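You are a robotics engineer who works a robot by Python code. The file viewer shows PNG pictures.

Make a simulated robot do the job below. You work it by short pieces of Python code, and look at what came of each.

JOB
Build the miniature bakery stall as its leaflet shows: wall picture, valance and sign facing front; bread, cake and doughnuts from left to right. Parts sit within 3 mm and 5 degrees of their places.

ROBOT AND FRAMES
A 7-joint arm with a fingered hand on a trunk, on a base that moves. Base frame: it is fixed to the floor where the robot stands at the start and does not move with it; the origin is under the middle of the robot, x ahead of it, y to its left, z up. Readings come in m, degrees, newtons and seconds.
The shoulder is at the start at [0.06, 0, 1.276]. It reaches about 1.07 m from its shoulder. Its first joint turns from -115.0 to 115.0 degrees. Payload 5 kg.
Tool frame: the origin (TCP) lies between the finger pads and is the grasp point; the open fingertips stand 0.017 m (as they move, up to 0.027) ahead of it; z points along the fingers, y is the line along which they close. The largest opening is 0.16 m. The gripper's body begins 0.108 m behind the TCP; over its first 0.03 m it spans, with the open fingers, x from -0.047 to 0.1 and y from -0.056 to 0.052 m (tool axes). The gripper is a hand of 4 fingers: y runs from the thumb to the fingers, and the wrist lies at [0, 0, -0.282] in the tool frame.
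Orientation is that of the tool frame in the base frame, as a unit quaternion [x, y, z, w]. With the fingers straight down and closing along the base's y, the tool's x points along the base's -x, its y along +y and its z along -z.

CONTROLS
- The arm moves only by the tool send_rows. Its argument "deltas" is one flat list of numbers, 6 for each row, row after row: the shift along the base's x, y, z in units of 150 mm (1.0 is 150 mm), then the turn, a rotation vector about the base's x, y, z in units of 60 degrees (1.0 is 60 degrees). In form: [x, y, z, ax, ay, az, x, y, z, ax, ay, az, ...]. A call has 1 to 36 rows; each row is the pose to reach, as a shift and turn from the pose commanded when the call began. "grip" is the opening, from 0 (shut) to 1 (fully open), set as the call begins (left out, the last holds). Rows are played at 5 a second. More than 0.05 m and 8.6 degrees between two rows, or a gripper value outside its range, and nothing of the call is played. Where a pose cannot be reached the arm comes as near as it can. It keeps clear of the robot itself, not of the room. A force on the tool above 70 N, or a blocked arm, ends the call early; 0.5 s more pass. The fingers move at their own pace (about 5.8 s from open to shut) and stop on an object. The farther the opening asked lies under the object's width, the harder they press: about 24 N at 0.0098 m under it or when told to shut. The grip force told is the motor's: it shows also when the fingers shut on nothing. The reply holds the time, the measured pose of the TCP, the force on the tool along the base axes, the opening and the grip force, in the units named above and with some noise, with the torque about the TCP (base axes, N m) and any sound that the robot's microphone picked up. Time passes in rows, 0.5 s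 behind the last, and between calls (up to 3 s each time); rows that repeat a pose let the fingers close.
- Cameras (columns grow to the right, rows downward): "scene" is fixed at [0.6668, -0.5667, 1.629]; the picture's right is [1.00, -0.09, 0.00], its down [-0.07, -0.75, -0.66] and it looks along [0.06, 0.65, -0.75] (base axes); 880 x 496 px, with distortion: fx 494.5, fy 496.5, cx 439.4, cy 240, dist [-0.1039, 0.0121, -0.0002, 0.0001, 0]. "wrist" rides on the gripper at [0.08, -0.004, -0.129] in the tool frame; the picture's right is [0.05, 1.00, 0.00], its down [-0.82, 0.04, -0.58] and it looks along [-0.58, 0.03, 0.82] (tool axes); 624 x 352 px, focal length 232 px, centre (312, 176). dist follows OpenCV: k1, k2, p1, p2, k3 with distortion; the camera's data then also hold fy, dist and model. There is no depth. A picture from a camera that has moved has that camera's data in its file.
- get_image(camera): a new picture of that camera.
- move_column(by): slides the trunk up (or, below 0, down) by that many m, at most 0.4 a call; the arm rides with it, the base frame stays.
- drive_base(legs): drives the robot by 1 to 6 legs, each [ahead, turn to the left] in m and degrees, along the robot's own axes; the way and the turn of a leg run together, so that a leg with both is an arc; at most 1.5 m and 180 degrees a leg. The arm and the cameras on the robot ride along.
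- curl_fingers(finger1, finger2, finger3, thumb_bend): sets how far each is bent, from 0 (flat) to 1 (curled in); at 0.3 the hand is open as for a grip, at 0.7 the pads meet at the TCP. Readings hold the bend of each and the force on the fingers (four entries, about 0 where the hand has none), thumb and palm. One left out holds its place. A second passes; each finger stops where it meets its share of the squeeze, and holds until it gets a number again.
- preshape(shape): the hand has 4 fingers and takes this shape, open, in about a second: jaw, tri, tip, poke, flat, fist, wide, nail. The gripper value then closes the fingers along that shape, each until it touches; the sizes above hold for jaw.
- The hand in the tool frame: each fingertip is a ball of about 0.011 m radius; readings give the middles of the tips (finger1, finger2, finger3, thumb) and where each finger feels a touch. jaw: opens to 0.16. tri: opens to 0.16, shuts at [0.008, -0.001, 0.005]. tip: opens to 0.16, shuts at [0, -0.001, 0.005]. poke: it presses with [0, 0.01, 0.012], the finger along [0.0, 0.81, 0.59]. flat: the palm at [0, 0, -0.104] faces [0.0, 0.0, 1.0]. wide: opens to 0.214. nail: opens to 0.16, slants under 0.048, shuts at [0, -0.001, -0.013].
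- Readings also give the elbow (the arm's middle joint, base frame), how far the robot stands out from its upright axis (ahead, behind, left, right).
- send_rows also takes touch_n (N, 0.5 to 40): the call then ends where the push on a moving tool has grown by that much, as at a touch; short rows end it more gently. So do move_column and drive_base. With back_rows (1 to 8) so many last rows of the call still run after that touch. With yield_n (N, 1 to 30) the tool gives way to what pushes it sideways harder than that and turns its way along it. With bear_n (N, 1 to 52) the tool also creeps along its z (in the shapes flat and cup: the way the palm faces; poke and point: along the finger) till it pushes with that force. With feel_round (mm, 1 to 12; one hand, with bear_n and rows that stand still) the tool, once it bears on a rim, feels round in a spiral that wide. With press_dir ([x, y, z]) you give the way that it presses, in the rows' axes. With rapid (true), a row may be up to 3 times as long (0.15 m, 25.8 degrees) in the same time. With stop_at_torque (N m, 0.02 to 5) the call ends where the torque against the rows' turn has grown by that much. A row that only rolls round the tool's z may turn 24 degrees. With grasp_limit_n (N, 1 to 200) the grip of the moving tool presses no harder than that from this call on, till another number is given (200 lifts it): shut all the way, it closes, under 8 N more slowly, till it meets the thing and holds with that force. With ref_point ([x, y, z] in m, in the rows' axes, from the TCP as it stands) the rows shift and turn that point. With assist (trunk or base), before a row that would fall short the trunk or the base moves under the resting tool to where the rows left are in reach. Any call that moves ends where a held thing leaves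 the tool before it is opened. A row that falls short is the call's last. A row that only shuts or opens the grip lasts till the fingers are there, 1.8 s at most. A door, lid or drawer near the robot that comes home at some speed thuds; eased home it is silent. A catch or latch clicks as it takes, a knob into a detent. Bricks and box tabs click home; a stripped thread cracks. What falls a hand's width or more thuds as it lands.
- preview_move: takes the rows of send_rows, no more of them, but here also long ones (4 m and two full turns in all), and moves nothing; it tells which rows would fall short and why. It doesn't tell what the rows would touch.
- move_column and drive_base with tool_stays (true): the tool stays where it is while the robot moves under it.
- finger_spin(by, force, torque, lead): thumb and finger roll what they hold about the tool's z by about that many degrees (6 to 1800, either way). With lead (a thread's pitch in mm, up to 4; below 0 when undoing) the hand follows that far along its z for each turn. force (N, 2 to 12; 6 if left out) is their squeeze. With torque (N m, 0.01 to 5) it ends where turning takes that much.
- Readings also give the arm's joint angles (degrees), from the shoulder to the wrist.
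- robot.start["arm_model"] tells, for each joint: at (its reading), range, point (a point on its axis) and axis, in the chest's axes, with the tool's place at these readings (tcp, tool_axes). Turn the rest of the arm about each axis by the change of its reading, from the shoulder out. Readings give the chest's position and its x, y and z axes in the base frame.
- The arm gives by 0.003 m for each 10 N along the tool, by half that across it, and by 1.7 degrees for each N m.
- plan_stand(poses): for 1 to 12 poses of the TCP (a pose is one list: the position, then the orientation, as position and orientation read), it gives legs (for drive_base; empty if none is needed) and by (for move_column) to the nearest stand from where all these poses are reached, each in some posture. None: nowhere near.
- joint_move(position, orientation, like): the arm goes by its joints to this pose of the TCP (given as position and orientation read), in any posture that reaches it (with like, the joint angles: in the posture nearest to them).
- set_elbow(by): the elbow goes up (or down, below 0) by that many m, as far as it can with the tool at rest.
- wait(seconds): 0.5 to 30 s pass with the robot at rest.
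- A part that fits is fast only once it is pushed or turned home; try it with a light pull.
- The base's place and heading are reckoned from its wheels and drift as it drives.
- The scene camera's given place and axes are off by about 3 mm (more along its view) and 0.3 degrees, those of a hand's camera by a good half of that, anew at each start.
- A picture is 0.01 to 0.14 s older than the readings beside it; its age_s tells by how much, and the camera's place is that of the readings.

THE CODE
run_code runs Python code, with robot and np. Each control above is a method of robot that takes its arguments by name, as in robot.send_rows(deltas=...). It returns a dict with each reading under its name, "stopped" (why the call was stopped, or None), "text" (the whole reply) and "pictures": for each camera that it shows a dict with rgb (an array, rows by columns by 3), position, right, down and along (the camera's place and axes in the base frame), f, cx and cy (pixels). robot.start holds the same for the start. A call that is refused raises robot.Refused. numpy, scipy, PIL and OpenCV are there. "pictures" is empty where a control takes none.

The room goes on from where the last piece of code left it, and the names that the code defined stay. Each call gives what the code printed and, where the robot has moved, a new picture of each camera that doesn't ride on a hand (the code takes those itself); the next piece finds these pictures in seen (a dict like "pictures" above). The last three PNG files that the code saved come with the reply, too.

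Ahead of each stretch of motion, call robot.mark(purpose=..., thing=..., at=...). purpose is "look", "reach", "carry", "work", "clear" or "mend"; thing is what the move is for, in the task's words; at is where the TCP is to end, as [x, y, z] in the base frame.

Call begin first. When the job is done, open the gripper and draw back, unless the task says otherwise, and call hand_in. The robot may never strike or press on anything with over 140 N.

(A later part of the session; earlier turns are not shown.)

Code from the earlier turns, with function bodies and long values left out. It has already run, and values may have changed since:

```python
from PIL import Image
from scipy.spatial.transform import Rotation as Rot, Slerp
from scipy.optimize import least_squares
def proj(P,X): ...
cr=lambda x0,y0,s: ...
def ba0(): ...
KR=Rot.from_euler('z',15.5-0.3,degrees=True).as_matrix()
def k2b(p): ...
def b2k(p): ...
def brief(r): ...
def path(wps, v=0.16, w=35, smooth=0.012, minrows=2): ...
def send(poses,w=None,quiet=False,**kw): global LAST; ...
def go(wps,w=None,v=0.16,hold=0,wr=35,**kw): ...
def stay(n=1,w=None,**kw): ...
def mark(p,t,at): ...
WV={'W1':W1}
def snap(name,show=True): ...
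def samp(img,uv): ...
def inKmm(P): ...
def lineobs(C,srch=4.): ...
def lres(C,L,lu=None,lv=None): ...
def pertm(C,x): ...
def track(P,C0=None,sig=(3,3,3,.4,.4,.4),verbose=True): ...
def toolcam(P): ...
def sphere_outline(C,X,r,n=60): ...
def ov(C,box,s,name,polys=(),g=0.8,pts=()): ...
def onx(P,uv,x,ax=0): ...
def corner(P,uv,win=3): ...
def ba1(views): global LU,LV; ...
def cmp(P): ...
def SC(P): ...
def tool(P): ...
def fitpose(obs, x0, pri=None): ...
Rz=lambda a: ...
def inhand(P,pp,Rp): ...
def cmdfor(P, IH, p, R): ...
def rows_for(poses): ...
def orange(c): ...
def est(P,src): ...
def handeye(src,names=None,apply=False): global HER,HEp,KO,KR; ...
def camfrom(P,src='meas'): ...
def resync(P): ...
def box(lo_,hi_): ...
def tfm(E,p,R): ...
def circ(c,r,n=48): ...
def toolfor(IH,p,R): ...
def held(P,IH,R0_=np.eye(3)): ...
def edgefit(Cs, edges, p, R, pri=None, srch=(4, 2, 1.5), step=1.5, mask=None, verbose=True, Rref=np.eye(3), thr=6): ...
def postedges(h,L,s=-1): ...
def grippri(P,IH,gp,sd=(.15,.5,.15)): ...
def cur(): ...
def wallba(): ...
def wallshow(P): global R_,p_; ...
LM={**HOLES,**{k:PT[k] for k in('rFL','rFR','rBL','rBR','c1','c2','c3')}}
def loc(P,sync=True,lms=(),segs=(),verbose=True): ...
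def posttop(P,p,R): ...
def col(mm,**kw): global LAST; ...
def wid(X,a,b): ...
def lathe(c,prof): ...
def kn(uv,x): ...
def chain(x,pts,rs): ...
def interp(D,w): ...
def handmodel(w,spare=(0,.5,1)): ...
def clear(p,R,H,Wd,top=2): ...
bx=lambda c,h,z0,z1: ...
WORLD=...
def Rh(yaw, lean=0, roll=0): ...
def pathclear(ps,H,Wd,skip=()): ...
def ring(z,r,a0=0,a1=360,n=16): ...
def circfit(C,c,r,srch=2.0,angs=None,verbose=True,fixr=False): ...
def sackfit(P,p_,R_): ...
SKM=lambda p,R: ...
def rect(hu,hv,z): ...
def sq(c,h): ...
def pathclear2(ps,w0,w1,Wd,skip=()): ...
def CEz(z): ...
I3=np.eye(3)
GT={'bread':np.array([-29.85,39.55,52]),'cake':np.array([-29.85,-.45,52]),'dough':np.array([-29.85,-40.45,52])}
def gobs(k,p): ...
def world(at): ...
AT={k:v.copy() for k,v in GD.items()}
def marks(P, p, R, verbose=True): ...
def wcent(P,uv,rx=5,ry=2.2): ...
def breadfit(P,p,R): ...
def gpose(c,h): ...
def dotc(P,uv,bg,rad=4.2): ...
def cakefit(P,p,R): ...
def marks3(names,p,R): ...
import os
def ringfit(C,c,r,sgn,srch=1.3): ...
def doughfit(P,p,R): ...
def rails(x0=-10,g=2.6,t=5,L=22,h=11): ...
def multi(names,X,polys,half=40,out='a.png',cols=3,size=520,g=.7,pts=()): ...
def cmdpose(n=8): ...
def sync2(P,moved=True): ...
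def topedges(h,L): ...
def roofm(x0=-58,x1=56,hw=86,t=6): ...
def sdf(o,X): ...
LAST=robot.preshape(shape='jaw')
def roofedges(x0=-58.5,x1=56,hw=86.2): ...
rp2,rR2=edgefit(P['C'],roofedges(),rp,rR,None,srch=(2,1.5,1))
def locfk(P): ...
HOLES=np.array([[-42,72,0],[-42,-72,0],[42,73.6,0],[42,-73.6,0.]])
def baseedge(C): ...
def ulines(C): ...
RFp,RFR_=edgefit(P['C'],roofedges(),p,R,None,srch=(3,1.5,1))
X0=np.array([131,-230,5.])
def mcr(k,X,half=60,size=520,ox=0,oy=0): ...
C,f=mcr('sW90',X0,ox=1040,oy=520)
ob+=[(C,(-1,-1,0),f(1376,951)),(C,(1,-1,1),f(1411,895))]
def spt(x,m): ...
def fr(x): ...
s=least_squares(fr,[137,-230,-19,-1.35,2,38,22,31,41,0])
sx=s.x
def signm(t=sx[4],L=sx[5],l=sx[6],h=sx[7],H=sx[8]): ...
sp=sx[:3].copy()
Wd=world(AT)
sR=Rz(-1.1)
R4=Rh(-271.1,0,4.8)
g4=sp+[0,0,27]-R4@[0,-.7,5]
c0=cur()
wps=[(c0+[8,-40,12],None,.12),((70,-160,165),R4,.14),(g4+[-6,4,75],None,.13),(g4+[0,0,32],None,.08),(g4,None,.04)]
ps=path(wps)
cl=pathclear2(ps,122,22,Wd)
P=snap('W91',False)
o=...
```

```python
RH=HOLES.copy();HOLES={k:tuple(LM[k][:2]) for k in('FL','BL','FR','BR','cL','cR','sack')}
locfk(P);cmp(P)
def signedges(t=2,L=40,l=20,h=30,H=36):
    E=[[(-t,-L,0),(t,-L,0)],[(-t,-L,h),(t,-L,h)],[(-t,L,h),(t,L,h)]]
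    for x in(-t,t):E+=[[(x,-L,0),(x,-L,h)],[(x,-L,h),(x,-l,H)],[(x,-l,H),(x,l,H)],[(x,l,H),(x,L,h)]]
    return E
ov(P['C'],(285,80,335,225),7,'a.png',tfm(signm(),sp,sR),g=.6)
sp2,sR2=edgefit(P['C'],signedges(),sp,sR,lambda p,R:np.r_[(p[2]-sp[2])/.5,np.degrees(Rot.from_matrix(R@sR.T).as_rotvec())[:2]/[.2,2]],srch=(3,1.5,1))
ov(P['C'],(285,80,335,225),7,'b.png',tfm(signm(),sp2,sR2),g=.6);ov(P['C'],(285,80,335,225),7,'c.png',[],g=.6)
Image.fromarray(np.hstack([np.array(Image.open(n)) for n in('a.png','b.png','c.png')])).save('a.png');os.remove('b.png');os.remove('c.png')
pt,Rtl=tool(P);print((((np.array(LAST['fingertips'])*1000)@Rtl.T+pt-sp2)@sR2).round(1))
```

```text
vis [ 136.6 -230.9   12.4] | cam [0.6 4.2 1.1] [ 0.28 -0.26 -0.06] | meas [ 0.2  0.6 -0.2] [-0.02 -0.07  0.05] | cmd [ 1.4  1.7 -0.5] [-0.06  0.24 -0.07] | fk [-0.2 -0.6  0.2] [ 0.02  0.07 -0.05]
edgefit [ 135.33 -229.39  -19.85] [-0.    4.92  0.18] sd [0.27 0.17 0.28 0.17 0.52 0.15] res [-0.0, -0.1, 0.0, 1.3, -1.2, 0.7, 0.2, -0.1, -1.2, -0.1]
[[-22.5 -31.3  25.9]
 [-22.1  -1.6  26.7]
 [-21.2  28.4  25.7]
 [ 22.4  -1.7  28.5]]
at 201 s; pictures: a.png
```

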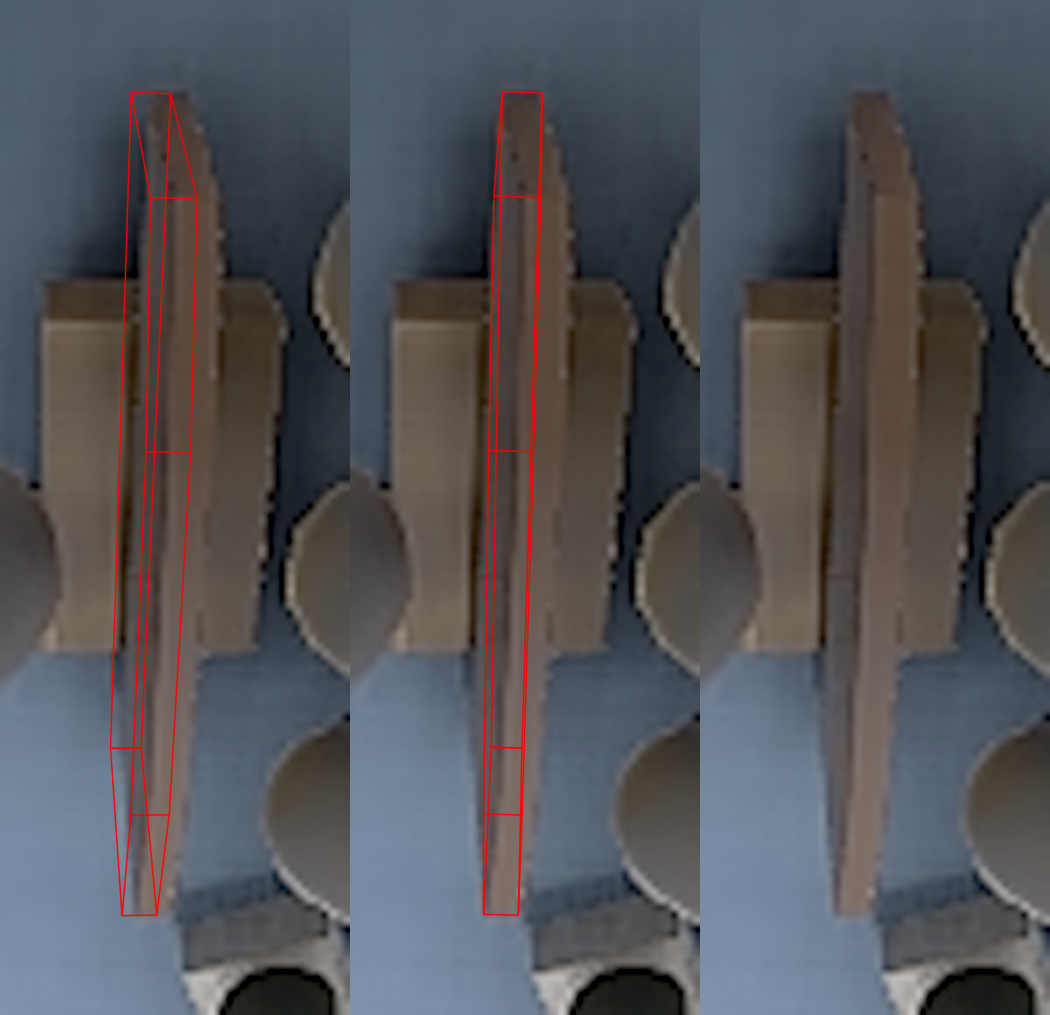

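```python
def signedges(t=2,L=40,l=20,h=30,H=36,bottom=False):
    E=[[(-t,-L,0),(t,-L,0)],[(-t,-L,h),(t,-L,h)],[(-t,L,h),(t,L,h)],[(-t,-L,0),(-t,-L,h)],[(t,-L,0),(t,-24,0)],[(t,L,0),(t,L,h-8)]]
    for x in(-t,t):E+=[[(x,-L,h),(x,-l,H)],[(x,-l,H),(x,l,H)],[(x,l,H),(x,L-3,h+.9)]]
    if bottom:E+=[[(t,-24,0),(t,0,0)]]
    return E
def sfit(P,p,R,pri,srch=(1.5,1,1),bottom=False):
    p,R=edgefit(P['C'],signedges(bottom=bottom),p,R,pri,srch=srch,thr=4)
    ov(P['C'],(280,75,340,225),7,'t1.png',tfm(signm(2,40,20,30,36),p,R),g=.6);ov(P['C'],(280,75,340,225),7,'t2.png',[],g=.6)
    Image.fromarray(np.hstack([np.array(Image.open(n)) for n in('t1.png','t2.png')])).save('a.png');os.remove('t1.png');os.remove('t2.png');return p,R
sp2,sR2=sfit(P,sp-[2,0,0],sR,lambda p,R:np.r_[(p[2]-sp[2])/.5,np.degrees(Rot.from_matrix(R@sR.T).as_rotvec())[:2]/[.2,2]])
print((((np.array(LAST['fingertips'])*1000)@Rtl.T+pt-sp2)@sR2).round(1))
```

```text
edgefit [ 136.7  -229.31  -20.03] [ 0.02 -0.4  -1.51] sd [0.11 0.16 0.28 0.16 0.21 0.1 ] res [-0.0, -0.0, 0.0, -0.2, 0.1, -0.0, -0.0, -0.2, -0.1, 0.1, 0.5, 0.0]
[[-20.4 -32.   28. ]
 [-20.8  -2.3  28.9]
 [-20.9  27.7  27.8]
 [ 23.6  -1.1  26.5]]
at 201 s; pictures: a.png
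```

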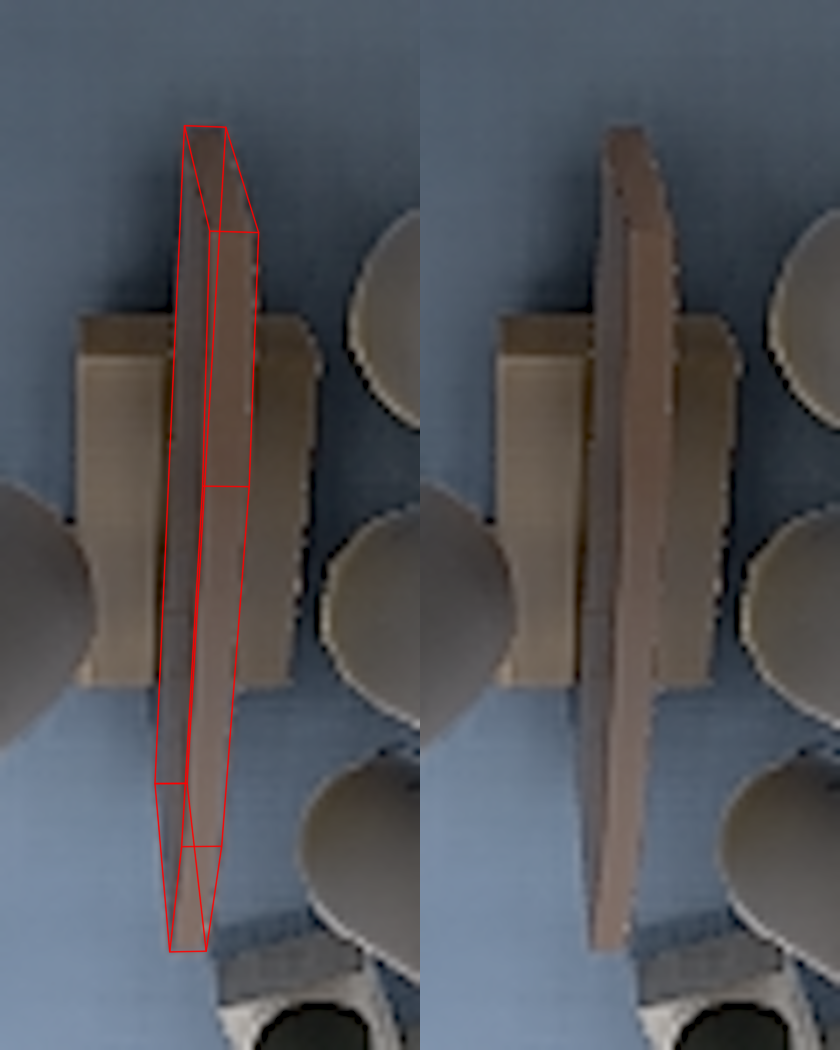

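```python
r=stay(3,w=0,grasp_limit_n=12);print(r.get('touch'),r['fingertips'])
P=snap('W93',False);locfk(P);cmp(P)
sp3,sR3=sfit(P,sp2,sR2,lambda p,R:np.r_[(p[2]-sp[2])/.5,np.degrees(Rot.from_matrix(R@sR.T).as_rotvec())[:2]/[.4,3]],srch=(2,1.2,1))
```

```text
t 203.2 K [ 136.1 -229.4   11.9] cmd [ 138.  -229.2   11.9] drot [ 0.04 -0.31  0.12] F [-0.8 -0.5 -1.7] Tq [0.   0.01 0.01] w 0.0005 ff 12.0 stop None
   tips [[0.0, 9.9, 6.7], [0.6, -13.7, 4.4]] fF [3.3, 3.4, 3.3, 0.0, 10.0, 0.0] q [8.8, 79.2, -54.3, 60.2, 33.4, 81.2, 99.8] chz 1.2269 {'mean force': [-0.16, -0.19, -0.09], 'touch': [[0.0296, 0.0021, 0.0044], [-0.0005, -0.0002, 0.0054], [-0.0297, 0.0016, 0.0049], [0.0005, -0.0034, 0.0045]], "joints allow a turn about the tool's z of": [80.0, -310.0]}
[[0.0296, 0.0021, 0.0044], [-0.0005, -0.0002, 0.0054], [-0.0297, 0.0016, 0.0049], [0.0005, -0.0034, 0.0045]] [[0.0306, 0.0106, 0.0055], [0.0, 0.0099, 0.0067], [-0.0298, 0.0096, 0.0059], [0.0006, -0.0137, 0.0044]]
W93 cam in tool [  79.    -3.5 -128.1] in cmd [  79.3   -1.1 -127.8]
vis [ 136.5 -230.    12.2] | cam [ 0.5  4.6 -0.3] [ 0.18 -0.15 -0.07] | meas [-0.4  0.6 -0.3] [-0.03 -0.01 -0.01] | cmd [ 1.5  0.8 -0.3] [-0.07  0.29 -0.13] | fk [ 0.4 -0.6  0.3] [0.03 0.01 0.01]
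edgefit [ 137.38 -228.38  -20.05] [ 0.14 -2.1  -1.39] sd [0.12 0.18 0.29 0.19 0.22 0.1 ] res [-0.0, -0.0, 0.1, -0.2, 0.2, -0.0, -0.4, -0.2, -0.1, 0.2, 0.2, 0.3]
at 203 s; pictures: scene, a.png
```

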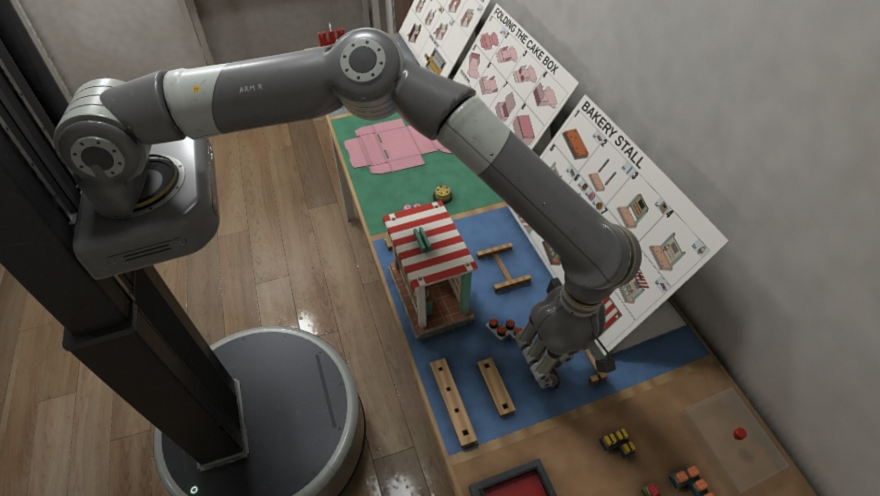

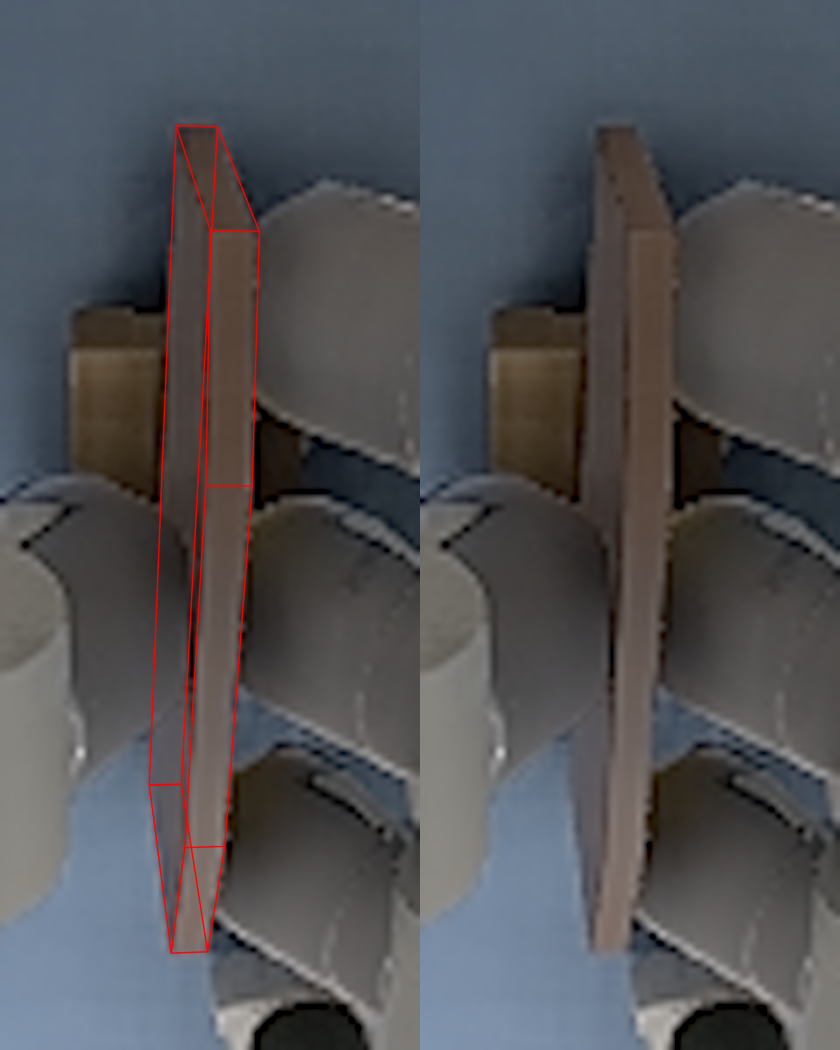

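```python
IH=inhand(P,sp3,sR3)
pt,Rt_=toolfor(IH,[-11.8,.2,142],I3)
mark('carry','sign',pt)
col(17)
P=snap('W94',False);locfk(P);cmp(P)
p,R=held(P,IH);SG=(0,0,27)
def spri(P,IH):
    g=grippri(P,IH,SG,(.2,.5,.2));R0_=tool(P)[1]@IH[1]
    return lambda p,R:np.r_[g(p,R),np.degrees(Rot.from_matrix(R@R0_.T).as_rotvec())[0]/.2]
p,R=sfit(P,p,R,spri(P,IH),srch=(2,1.2,1))
# the slot, from the two views over the roof
def slotedges(w=8.3,L=24,h=13.2,g=3.4):
    return [[(s*w,-L,h),(s*w,L,h)] for s in(-1,1)]+[[(-w,-L,0),(w,-L,0)]]+[[(s*w,y,h),(s*g,y,h)] for s in(-1,1) for y in(-L,L)]+[[(s*w,-L,0),(s*w,-L,h)] for s in(-1,1)]
for k in('W84','W89','W90','W91'):
    W=WV[k];a,b=(rp2,rR2) if k=='W84' else (RFp,RFR_)
    a,b=edgefit(W['C'],roofedges(),a,b,None,srch=(3,1.5,1),verbose=False)
    c,d=edgefit(W['C'],slotedges(),a+b@[-11.9,0,0],b,lambda p,R:np.r_[((p-a)@b)[2]/.05,np.degrees(Rot.from_matrix(R@b.T).as_rotvec())/[.05,.05,1]],srch=(1.5,1,1));print(k,a.round(2),((c-a)@b).round(2))
```

```text
t 204.1 K [ 137.3 -228.1   29.1] cmd [ 138.  -229.2   28.9] drot [ 0.14 -0.24  0.11] F [ 0.4 -0.  -0.5] Tq [-0.01  0.01 -0.01] w 0.0004 ff 12.0 stop None
   tips [[0.0, 9.9, 6.7], [0.6, -13.7, 4.4]] fF [3.3, 3.5, 3.4, 0.0, 10.1, 0.1] q [8.5, 79.7, -55.4, 60.1, 34.2, 81.9, 99.3] chz 1.2431 {'touch': [[0.03, 0.0004, 0.0051], [0.0001, 0.001, 0.006], [-0.0309, 0.0004, 0.0049], [0.0001, -0.003, 0.0044]]}
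W94 cam in tool [  81.9   -3.4 -127.6] in cmd [  81.    -2.4 -127.5]
vis [ 136.9 -229.5   29. ] | cam [ 1.1  2.5 -0.3] [ 0.21 -0.14 -0.06] | meas [0.4 1.5 0.1] [ 0.03 -0.01  0.  ] | cmd [ 1.1  0.3 -0.1] [-0.1   0.22 -0.11] | fk [-0.4 -1.5 -0.1] [-0.03  0.01 -0.  ]
held at [ 137.72 -227.92   -3.26] [ 0.16 -2.03 -1.41]
edgefit [ 137.82 -227.92   -3.29] [ 0.16 -1.92 -1.15] sd [0.11 0.11 0.16 0.14 0.22 0.1 ] res [-0.0, -0.0, -0.0, -0.0, 0.4, -0.1, -0.1, -0.0, -0.1, -0.2, 0.6, 0.2]
edgefit [151.54   6.45  -1.94] [-0.36 -0.22 -1.06] sd [0.09 0.08 0.05 0.05 0.05 0.26] res [-0.1, 0.6, -0.5, 0.3, -0.1, 0.1, -0.4, -0.1, 0.1]
W84 [163.41   5.95  -1.9 ] [-11.88   0.23   0.  ]
edgefit [-11.8    0.41 140.45] [-0.16 -0.08 -0.38] sd [0.08 0.08 0.05 0.05 0.05 0.23] res [-0.1, 0.4, -0.6, 0.1, 0.4, 0.1, -1.2, -0.1, 0.1]
W89 [  0.08  -0.02 140.46] [-11.88   0.41   0.  ]
edgefit [-11.47   0.78 140.26] [-0.16 -0.34 -0.02] sd [0.08 0.08 0.05 0.05 0.05 0.23] res [-0.1, 0.4, -0.6, -0.0, 1.0, 0.0, -0.4, -0.1, 0.3]
W90 [  0.28   0.41 140.32] [-11.75   0.37   0.01]
edgefit [-11.53   0.3  140.03] [-0.17 -0.16  0.23] sd [0.11 0.09 0.05 0.05 0.05 0.27] res [-0.3, 0.4, -0.3, -0.1, 0.3, -0.3, 0.1, -0.1, 0.1]
W91 [  0.46   0.15 140.07] [-11.99   0.17  -0.  ]
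at 204 s; pictures: scene, a.png
```

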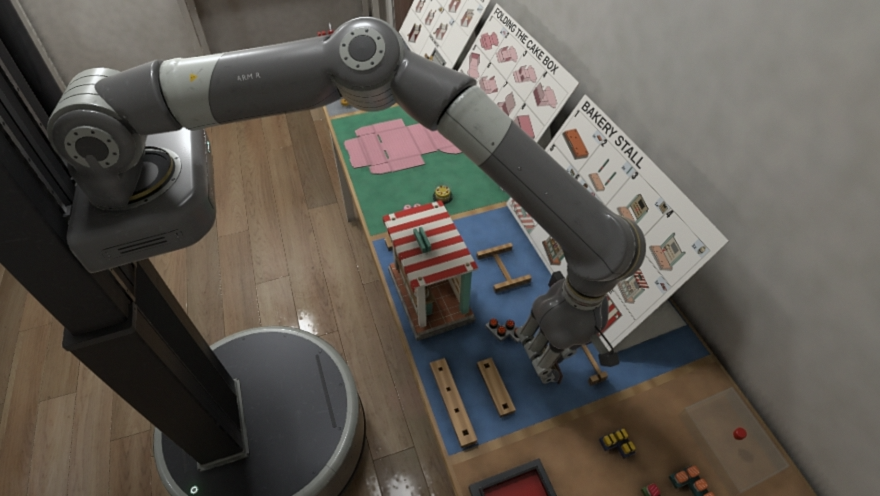

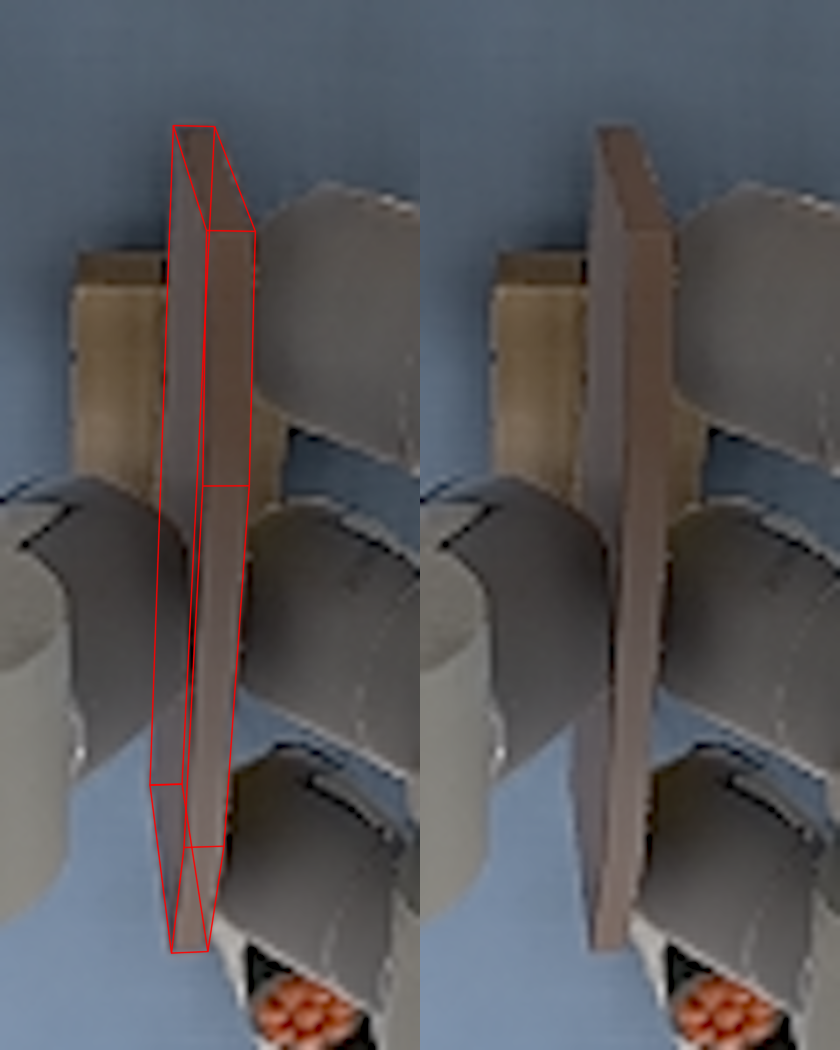

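```python
IH=inhand(P,p,R);sync2(P,False)
SL=np.array([-11.7,.2,140.2])
pt,Rt_=toolfor(IH,SL+[0,0,17],I3)
del WORLD['sign'];Wd=world(AT);c0=cur()
wps=[(c0+[-6,3,70],None),((85,-185,190),Rt_),((10,-60,pt[2]+18),None),(pt+[0,-6,13],None,.1),(pt,None,.04)]
H=handmodel(2,None);H['sign']=np.array([np.r_[IH[0]+IH[1]@[0,y,z],2] for y in np.linspace(-38,38,9) for z in(2,15,28)])
ps=path(wps);cl=pathclear(ps[:-2],H,Wd,skip=('sholder',));print(pt,cl,len(ps))
pv=robot.preview_move(deltas=rows_for(ps))['text'];assert pv.startswith('every') and cl[0][0]>5
go(wps)
P=snap('W95');locfk(P);cmp(P)
def rel(P):
    a,b=edgefit(P['C'],RE2,RFp,I3,lambda p,R:np.degrees(Rot.from_matrix(R).as_rotvec())[:2]/.15,srch=(3,1.5,1))
    p,R=held(P,IH);p,R=sfit(P,p,R,spri(P,IH),srch=(1.5,1,1))
    print('sign vs slot',((p-a)@b-[-11.9,0,0]).round(2),'ends',[((p+R@[0,y,0]-a)@b)[0].round(2)+11.9 for y in(-24,24)],np.degrees(Rot.from_matrix(b.T@R).as_rotvec()).round(2));return p,R,a,b
RE2=[[(-54,-86.2,0),(56,-86.2,0)],[(56,-86,0),(56,-25,0)],[(-58.5,-86,0),(-58.5,-45,0)]]+[[(-33,-86.2+172.4*i/11,0),(33,-86.2+172.4*i/11,0)] for i in(1,2)]+[[(5,-86.2+172.4*i/11,0),(50,-86.2+172.4*i/11,0)] for i in(3,4)]+[[(-5,-86.2+172.4*i/11,0),(15,-86.2+172.4*i/11,0)] for i in(9,10,11)]
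p,R,a,b=rel(P)
ov(P['C'],(200,10,420,260),4,'b.png',tfm([np.array(e,float) for e in RE2],a,b)+[(e,1) for e in tfm([np.array(e,float) for e in slotedges()],a+b@[-11.9,0,0],b)])
```

```text
ctl-vis [-0.13  0.    0.54]
[-11.5423  -1.3336 189.5315] [(10.9, 'sign', 'rails', 14), (22.0, 'sign', 'sushi', 0), (22.3, 'sign', 'table', 0), (23.7, 'sign', 'BR', 8)] 17
t 207.9 K [-10.1  -0.8 189. ] cmd [-11.5  -1.3 189.5] drot [-0.21  0.18 -0.28] F [0.3 0.6 0.2] Tq [-0.01 -0.01 -0.02] w 0.0004 ff 12.2 stop None
   tips [[0.0, 9.9, 6.7], [0.6, -13.7, 4.4]] fF [3.3, 3.5, 3.3, 0.1, 10.1, 0.0] q [-34.8, 49.0, -70.8, 115.1, 28.1, 73.8, 99.0] chz 1.2454 {'touch': [[0.0291, 0.0007, 0.0053], [0.0001, 0.0003, 0.0059], [-0.0295, 0.0012, 0.0045], [-0.0001, -0.0028, 0.0043]], "joints allow a turn about the tool's z of": [140.0, -350.0]}
W95 cam in tool [  80.1   -2.9 -127.6] in cmd [  79.2   -4.3 -127.4]
vis [-10.2  -0.4 189.2] | cam [ 0.3  2.6 -0.5] [ 0.23 -0.19 -0.04] | meas [ 0.1 -0.4 -0.2] [-0.02  0.   -0.02] | cmd [-1.3 -0.9  0.4] [ 0.2  -0.17  0.26] | fk [-0.1  0.4  0.2] [ 0.02 -0.    0.02]
edgefit [  0.36   1.09 141.18] [-0.09  0.    0.13] sd [0.15 0.06 0.16 0.09 0.15 0.11] res [0.1, -0.1, 0.1, 0.0, -0.1, -0.1, 0.0, 0.1, -0.2, -0.1]
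held at [-10.48   1.03 156.83] [-0.2   0.17 -0.26]
edgefit [-10.28   1.02 156.77] [-0.24 -0.24 -0.39] sd [0.11 0.11 0.16 0.14 0.22 0.1 ] res [0.0, 0.0, -0.1, -0.2, 0.1, -0.0, 0.0, 0.1, -0.0, 0.0, 0.2, -0.3]
sign vs slot [ 1.26 -0.07 15.59] ends [np.float64(1.040000000000001), np.float64(1.4800000000000004)] [-0.15 -0.24 -0.53]
at 208 s; pictures: scene, w.png, a.png, b.png
```

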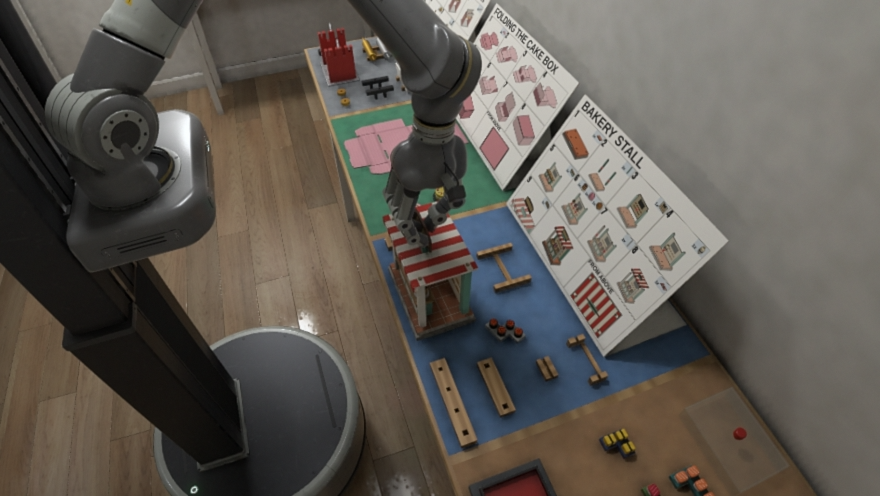

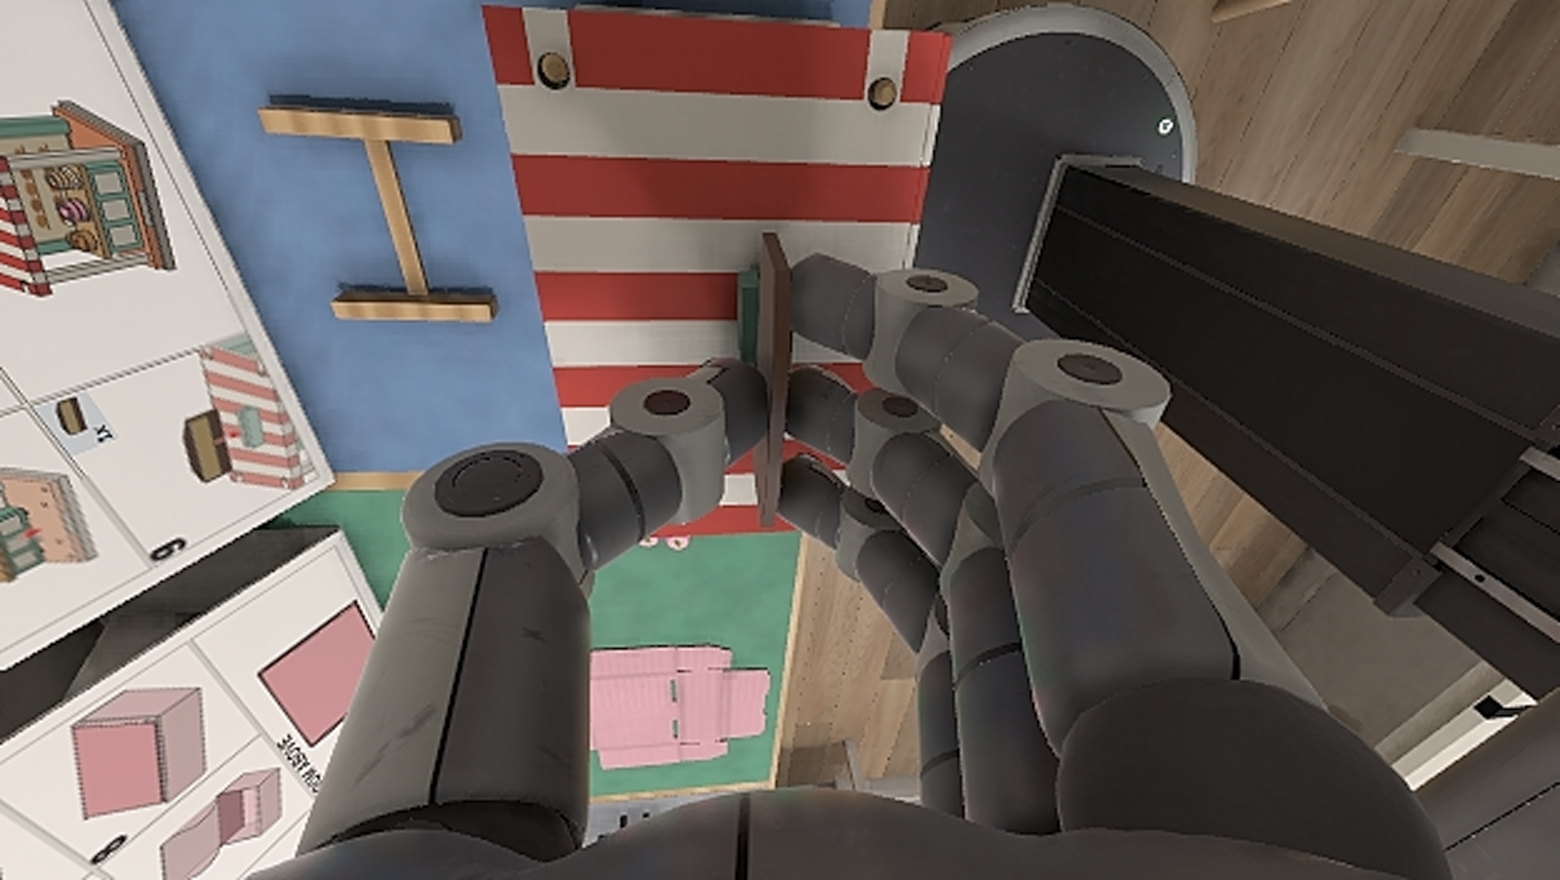

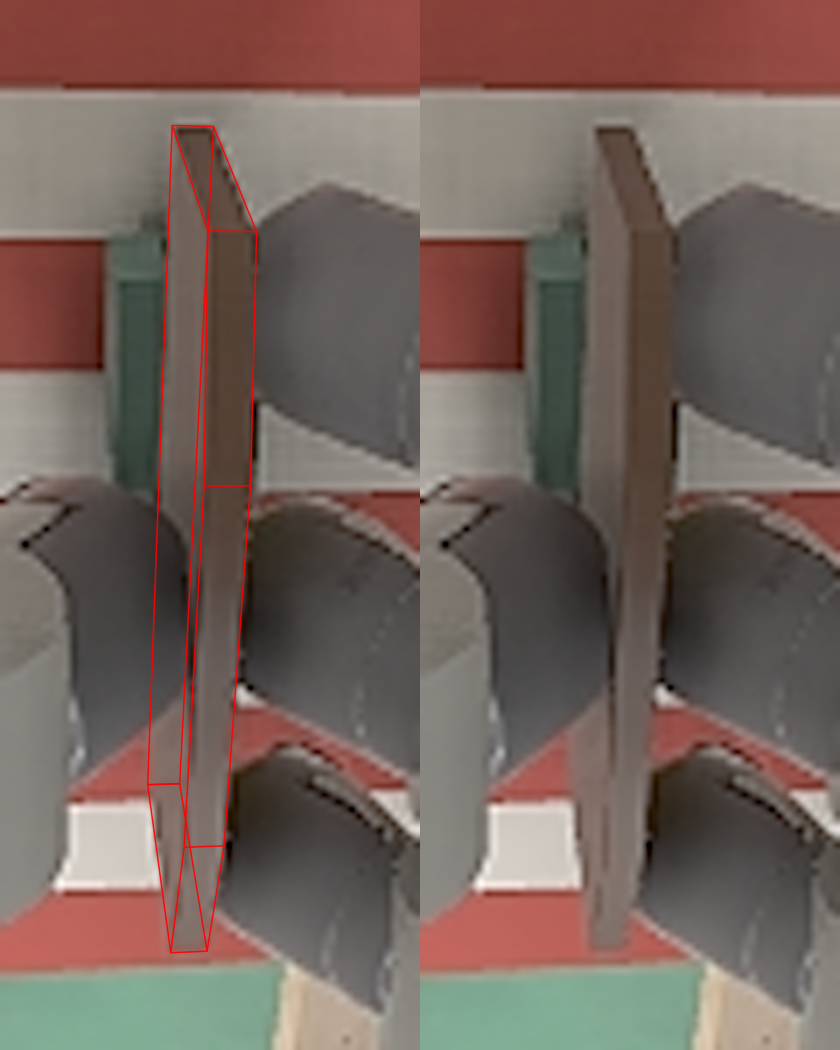

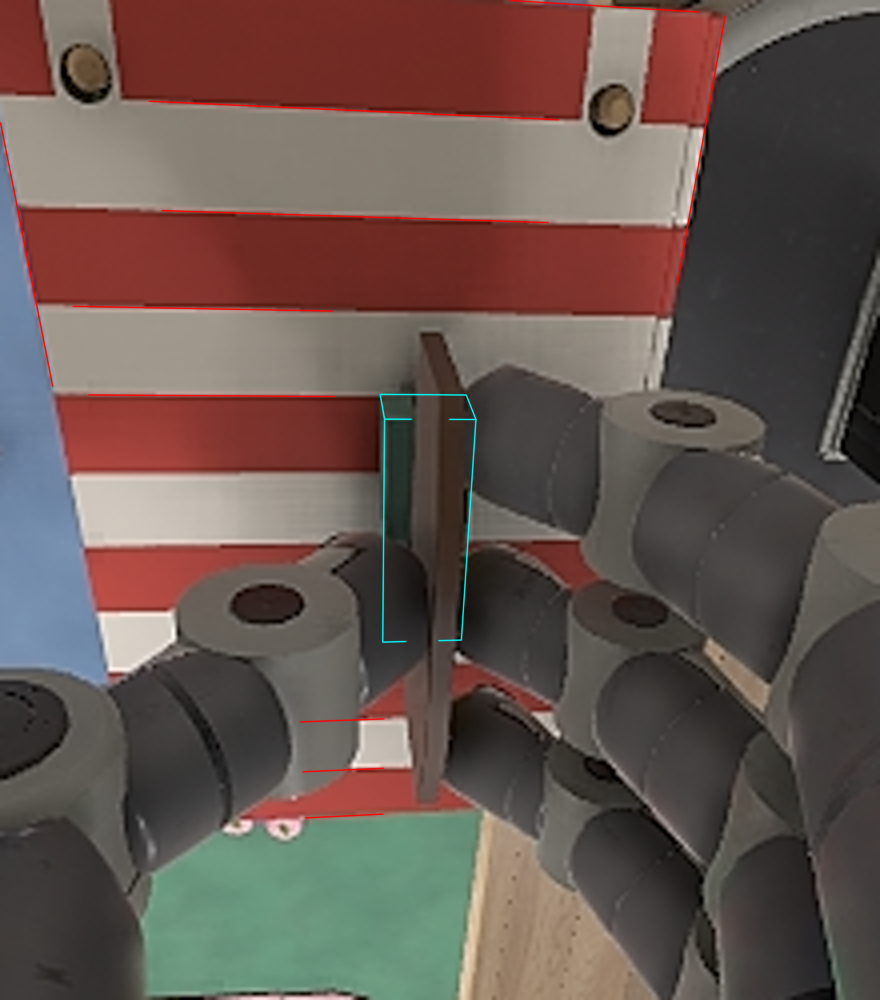

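```python
RE2=RE2[:7]
IH=inhand(P,p,R);sync2(P)
pt,Rt_=toolfor(IH,a+b@[-11.9,0,15.9],Rz(.1))
go([(pt,Rt_,.03)])
P=snap('W96',False);locfk(P);cmp(P)
p,R,a,b=rel(P)
e=[((p+R@[0,y,0]-a)@b)[0]+11.9 for y in(-24,24)];q=(p-a)@b
if np.abs(e).max()<.95 and abs(q[1])<1.5:
    r=col(-(q[2]-1.2),touch_n=4);print(r.get('touch'))
    P=snap('W97',False);locfk(P);cmp(P)
    p,R,a,b=rel(P)
```

```text
ctl-vis [-1.35 -0.97  0.54]
t 208.7 K [-10.4  -0.8 188.8] cmd [-11.3  -0.5 189.5] drot [-0.07  0.32  0.05] F [-0.5  0.1  0.5] Tq [ 0.03  0.01 -0.04] w 0.0004 ff 12.0 stop None
   tips [[0.0, 9.9, 6.7], [0.6, -13.7, 4.4]] fF [3.3, 3.5, 3.2, 0.1, 10.0, 0.1] q [-34.6, 49.1, -70.5, 114.7, 27.5, 74.3, 98.7] chz 1.2454 {'touch': [[0.0305, 0.0009, 0.0058], [0.0004, 0.0017, 0.0057], [-0.0305, 0.0011, 0.0045], [0.0002, -0.0027, 0.0047]], "joints allow a turn about the tool's z of": [140.0, -350.0]}
W96 cam in tool [  79.4   -2.4 -128. ] in cmd [  79.5   -4.2 -127.5]
vis [-10.3   0.1 188.9] | cam [-0.2  2.8 -0.1] [ 0.17 -0.22 -0.08] | meas [-0.1 -0.8 -0.1] [-0.03  0.03 -0.03] | cmd [-1.  -0.6  0.6] [ 0.05 -0.29 -0.08] | fk [0.1 0.8 0.2] [ 0.03 -0.03  0.03]
edgefit [  0.62   1.55 141.22] [-0.02  0.02  0.07] sd [0.15 0.06 0.27 0.15 0.15 0.12] res [0.0, -0.0, 0.0, 0.1, -0.0, -0.0, -0.1]
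held at [-10.66   1.61 156.52] [-0.05  0.29  0.18]
edgefit [-10.66   1.66 156.62] [0.03 0.23 0.23] sd [0.12 0.12 0.18 0.15 0.22 0.1 ] res [-0.1, -0.0, 0.3, -0.2, 0.1, -0.1, 0.1, 0.0, -0.0, 0.0, 0.2, -0.2]
sign vs slot [ 0.62  0.11 15.39] ends [np.float64(0.6799999999999997), np.float64(0.5500000000000007)] [0.05 0.21 0.16]
t 210.1 K [-10.6  -0.8 175. ] cmd [-11.3  -0.5 175.3] drot [-0.01  0.22 -0.04] F [-0.8  0.5  1. ] Tq [ 0.02  0.03 -0.02] w 0.0005 ff 12.2 stop None
   tips [[0.0, 9.9, 6.7], [0.6, -13.7, 4.4]] fF [3.3, 4.1, 3.2, 0.0, 10.6, 0.0] q [-34.8, 49.1, -70.8, 114.7, 27.5, 74.5, 98.7] chz 1.2294 {'touch': [[0.0298, 0.0013, 0.005], [-0.0001, 0.002, 0.0049], [-0.0295, 0.0019, 0.0054], [0.0002, -0.0032, 0.0052]]}
[[0.0298, 0.0013, 0.005], [-0.0001, 0.002, 0.0049], [-0.0295, 0.0019, 0.0054], [0.0002, -0.0032, 0.0052]]
W97 cam in tool [  79.3   -4.8 -128.2] in cmd [  79.7   -5.9 -127.9]
vis [-10.1  -0.3 174.8] | cam [ 1.7  2.9 -0.1] [ 0.11 -0.27  0.05] | meas [-0.5 -0.5  0.2] [ 0.02  0.04 -0.01] | cmd [-1.2 -0.2  0.5] [ 0.03 -0.19  0.03] | fk [ 0.5  0.5 -0.2] [-0.02 -0.04  0.01]
edgefit [  1.25   0.48 140.56] [-0.01 -0.    0.  ] sd [0.15 0.06 0.25 0.14 0.15 0.11] res [0.0, -0.1, 0.0, 0.1, -0.0, -0.1, -0.0]
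held at [-10.44   1.26 142.38] [-0.03  0.19  0.07]
edgefit [-10.45   1.19 142.44] [-0.02  0.2   0.13] sd [0.11 0.12 0.16 0.19 0.21 0.1 ] res [-0.1, 0.1, -0.1, 0.2, -0.1, -0.0, -0.1, -0.0, -0.2, 0.3, 0.3]
sign vs slot [0.2  0.72 1.88] ends [np.float64(0.25), np.float64(0.15000000000000036)] [-0.    0.2   0.12]
at 210 s; pictures: scene, a.png
```

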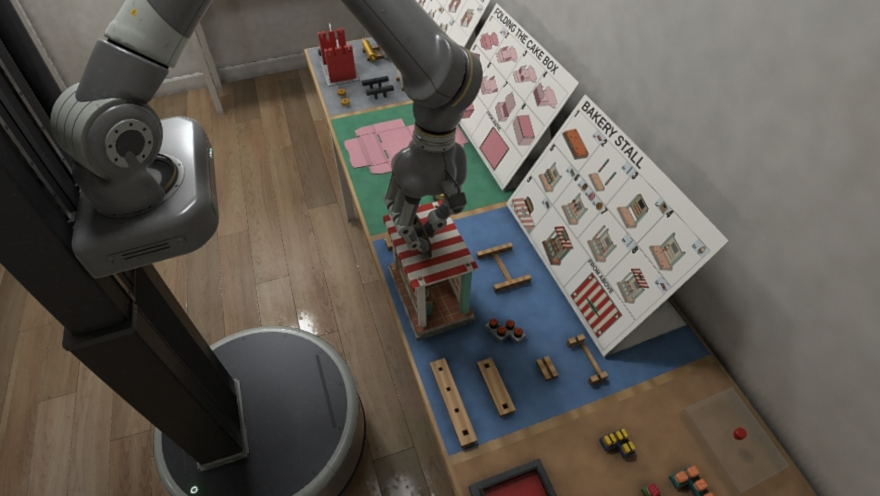

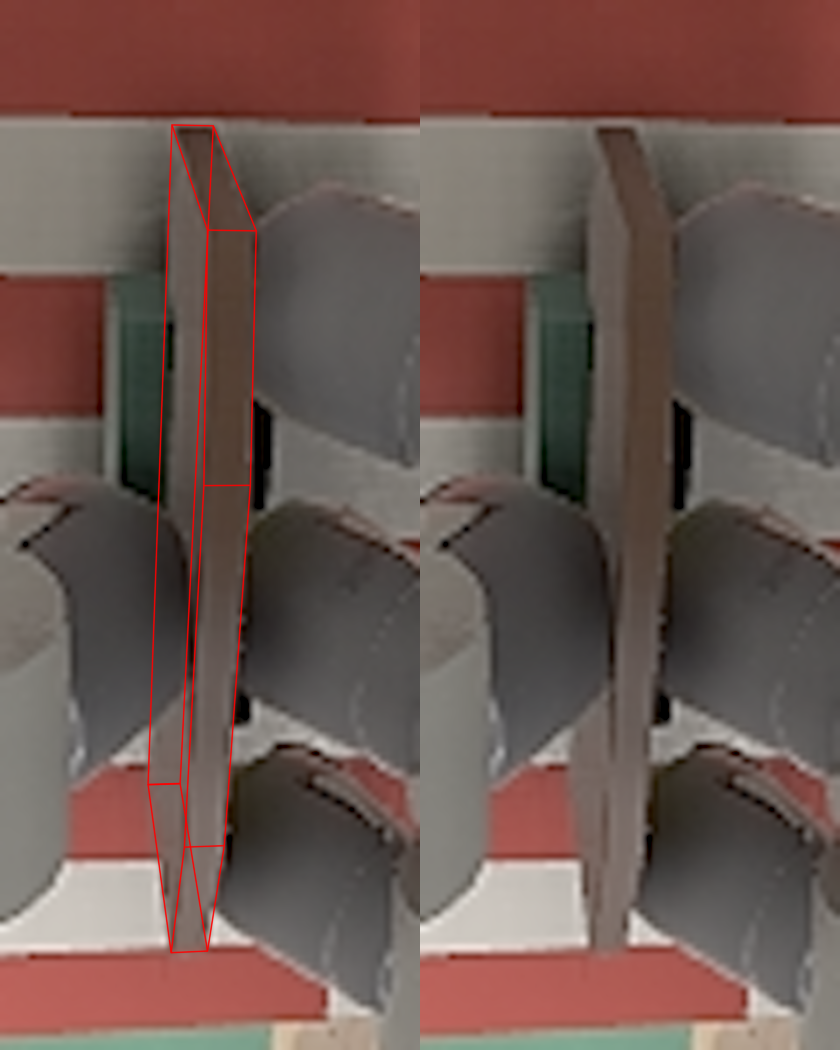

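```python
mark('clear','sign',[-110,-10,290])
stay(2,w=20)
P=snap('W98',False);locfk(P);cmp(P)
a,b=edgefit(P['C'],RE2,RFp,I3,lambda p,R:np.degrees(Rot.from_matrix(R).as_rotvec())[:2]/.15,srch=(3,1.5,1))
p_,R_=sfit(P,p,R,lambda p2,R2:np.r_[(p2-p)/3,np.degrees(Rot.from_matrix(R2).as_rotvec())[0]/.3],srch=(2,1.2,1))
print('sign vs slot',((p_-a)@b-[-11.9,0,0]).round(2),np.degrees(Rot.from_matrix(b.T@R_).as_rotvec()).round(2))
```

```text
t 211.4 K [-10.6  -0.8 174.9] cmd [-11.3  -0.5 175.3] drot [-0.01  0.22 -0.04] F [-0.2 -0.5  0.4] Tq [ 0.03 -0.01 -0.  ] w 0.0197 ff 0.1 stop None
   tips [[0.5, 19.2, 6.6], [-0.1, -22.9, 4.6]] fF [0.1, 0.0, 0.0, 0.0, 0.1, 0.0] q [-34.8, 49.1, -70.7, 114.7, 27.5, 74.4, 98.7] chz 1.2296 {'mean force': [-0.27, -0.16, -0.35], "joints allow a turn about the tool's z of": [140.0, -350.0]}
W98 cam in tool [  79.3   -4.7 -128.1] in cmd [  79.6   -5.9 -127.8]
vis [-10.1  -0.1 174.6] | cam [1.6 2.7 0. ] [ 0.11 -0.28 -0.01] | meas [-0.6 -0.7  0.3] [ 0.03  0.02 -0.08] | cmd [-1.3 -0.4  0.7] [ 0.04 -0.2  -0.04] | fk [ 0.6  0.7 -0.3] [-0.03 -0.02  0.08]
edgefit [  0.8    0.61 140.53] [-0.02  0.    0.1 ] sd [0.15 0.06 0.25 0.14 0.15 0.11] res [-0.0, -0.0, 0.0, 0.1, -0.0, -0.1, -0.1]
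edgefit [-11.34   1.42 141.7 ] [-0.11 -0.4   0.27] sd [0.12 0.21 0.39 0.24 0.22 0.11] res [-0.1, -0.3, -0.1, -0.1, 0.2, -0.1, 0.1, 0.0, -0.1, -0.3, 0.4, 0.4]
sign vs slot [-0.25  0.83  1.18] [-0.09 -0.4   0.17]
at 211 s; pictures: scene, a.png
```

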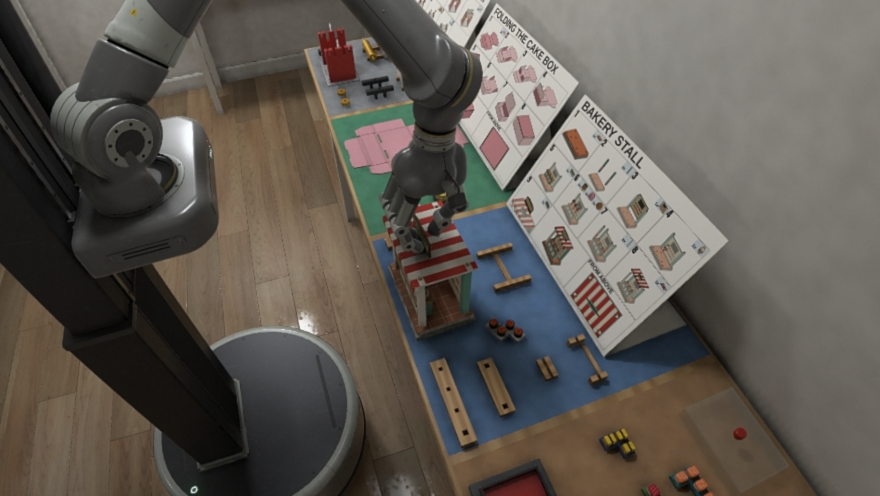

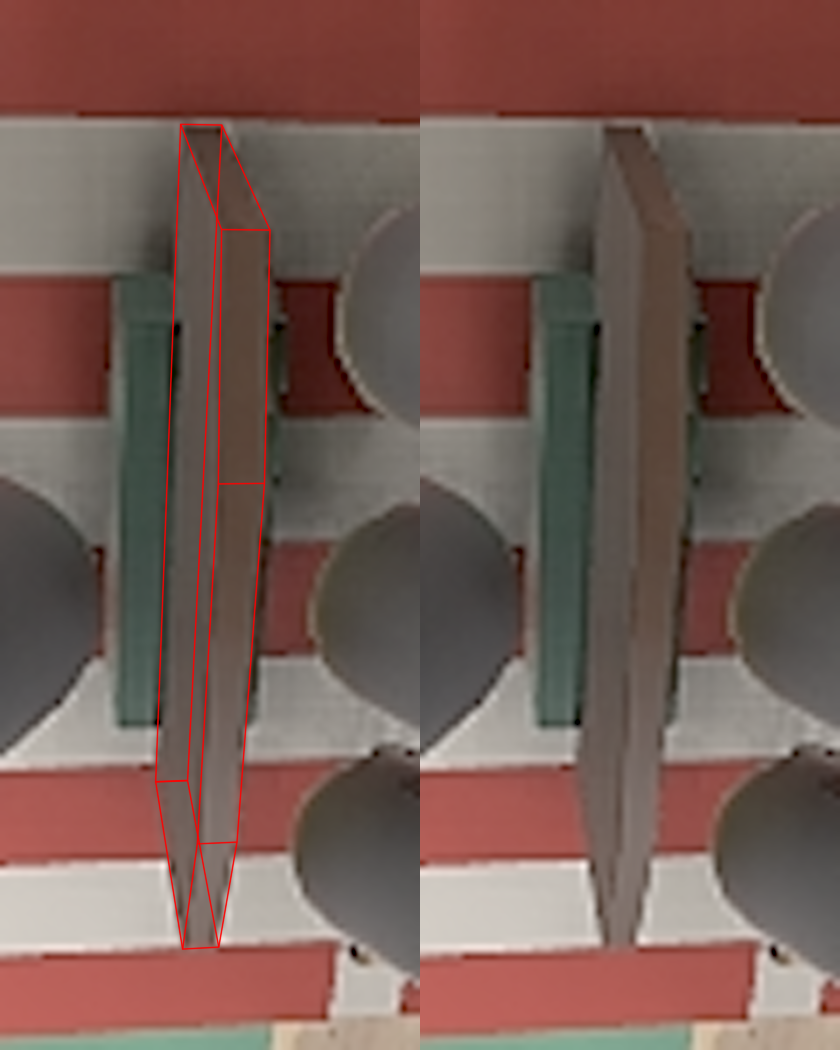

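```python
WORLD['sign']=('b',(-14,-40,141),(-9.5,42,178));Wd=world(AT)
c0=cur();end=np.array([-205,25,235.])
wps=[(c0+[0,0,42],None,.11),((-55,5,238),Rh(-270,0,3),.14),(end,Rh(-270,0,0),.14)]
ps=path(wps);o=[]
for i,(p1_,R1_) in enumerate(ps):
    w=min(160,20+28*(0.2*i+.2));o+=[c+(i,) for c in clear(b2k(p1_),KR.T@R1_,handmodel(w,None),Wd,1)]
print(sorted(o)[:4]);pv=robot.preview_move(deltas=rows_for(ps))['text'];print(pv[:50]);assert pv.startswith('every') and min(o)[0]>3
mark('clear','sign',end)
go(wps,w=160)
P=snap('W99');loc(P,sync=False)
C=P['C']
M=box((-48,66,0),(-36,78,135))+box((-48,-78,0),(-36,-66,135))+[(e,1) for e in tfm(signm(2,40,20,30,36),np.array([-11.9,0,141.5]),I3)]+[(e,1) for e in box((-58.5,-86,140.2),(56,86,140.2))]+[(circ(GT[k]+[0,0,1],14),2) for k in GT]
ov(C,(60,0,280,200),5,'a.png',M,g=.7)
ov(SC(P),(360,170,640,460),3.6,'b.png',[],g=.7)
```

```text
[(10.0, 'f1', 'sign', 0), (15.9, 'f1', 'sign', 1), (24.1, 'thumb', 'sign', 2), (31.2, 'thumb', 'sign', 3)]
would fall short: row 12 (row 12: joint 4 at its e
Traceback (most recent call last):
  File "code140", line 7, in <module>
    print(sorted(o)[:4]);pv=robot.preview_move(deltas=rows_for(ps))['text'];print(pv[:50]);assert pv.startswith('every') and min(o)[0]>3
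                                                                                                  ^^^^^^^^^^^^^^^^^^^^^^^^^^^^^^^^^^^^^^
AssertionError
at 211 s; pictures: scene
```

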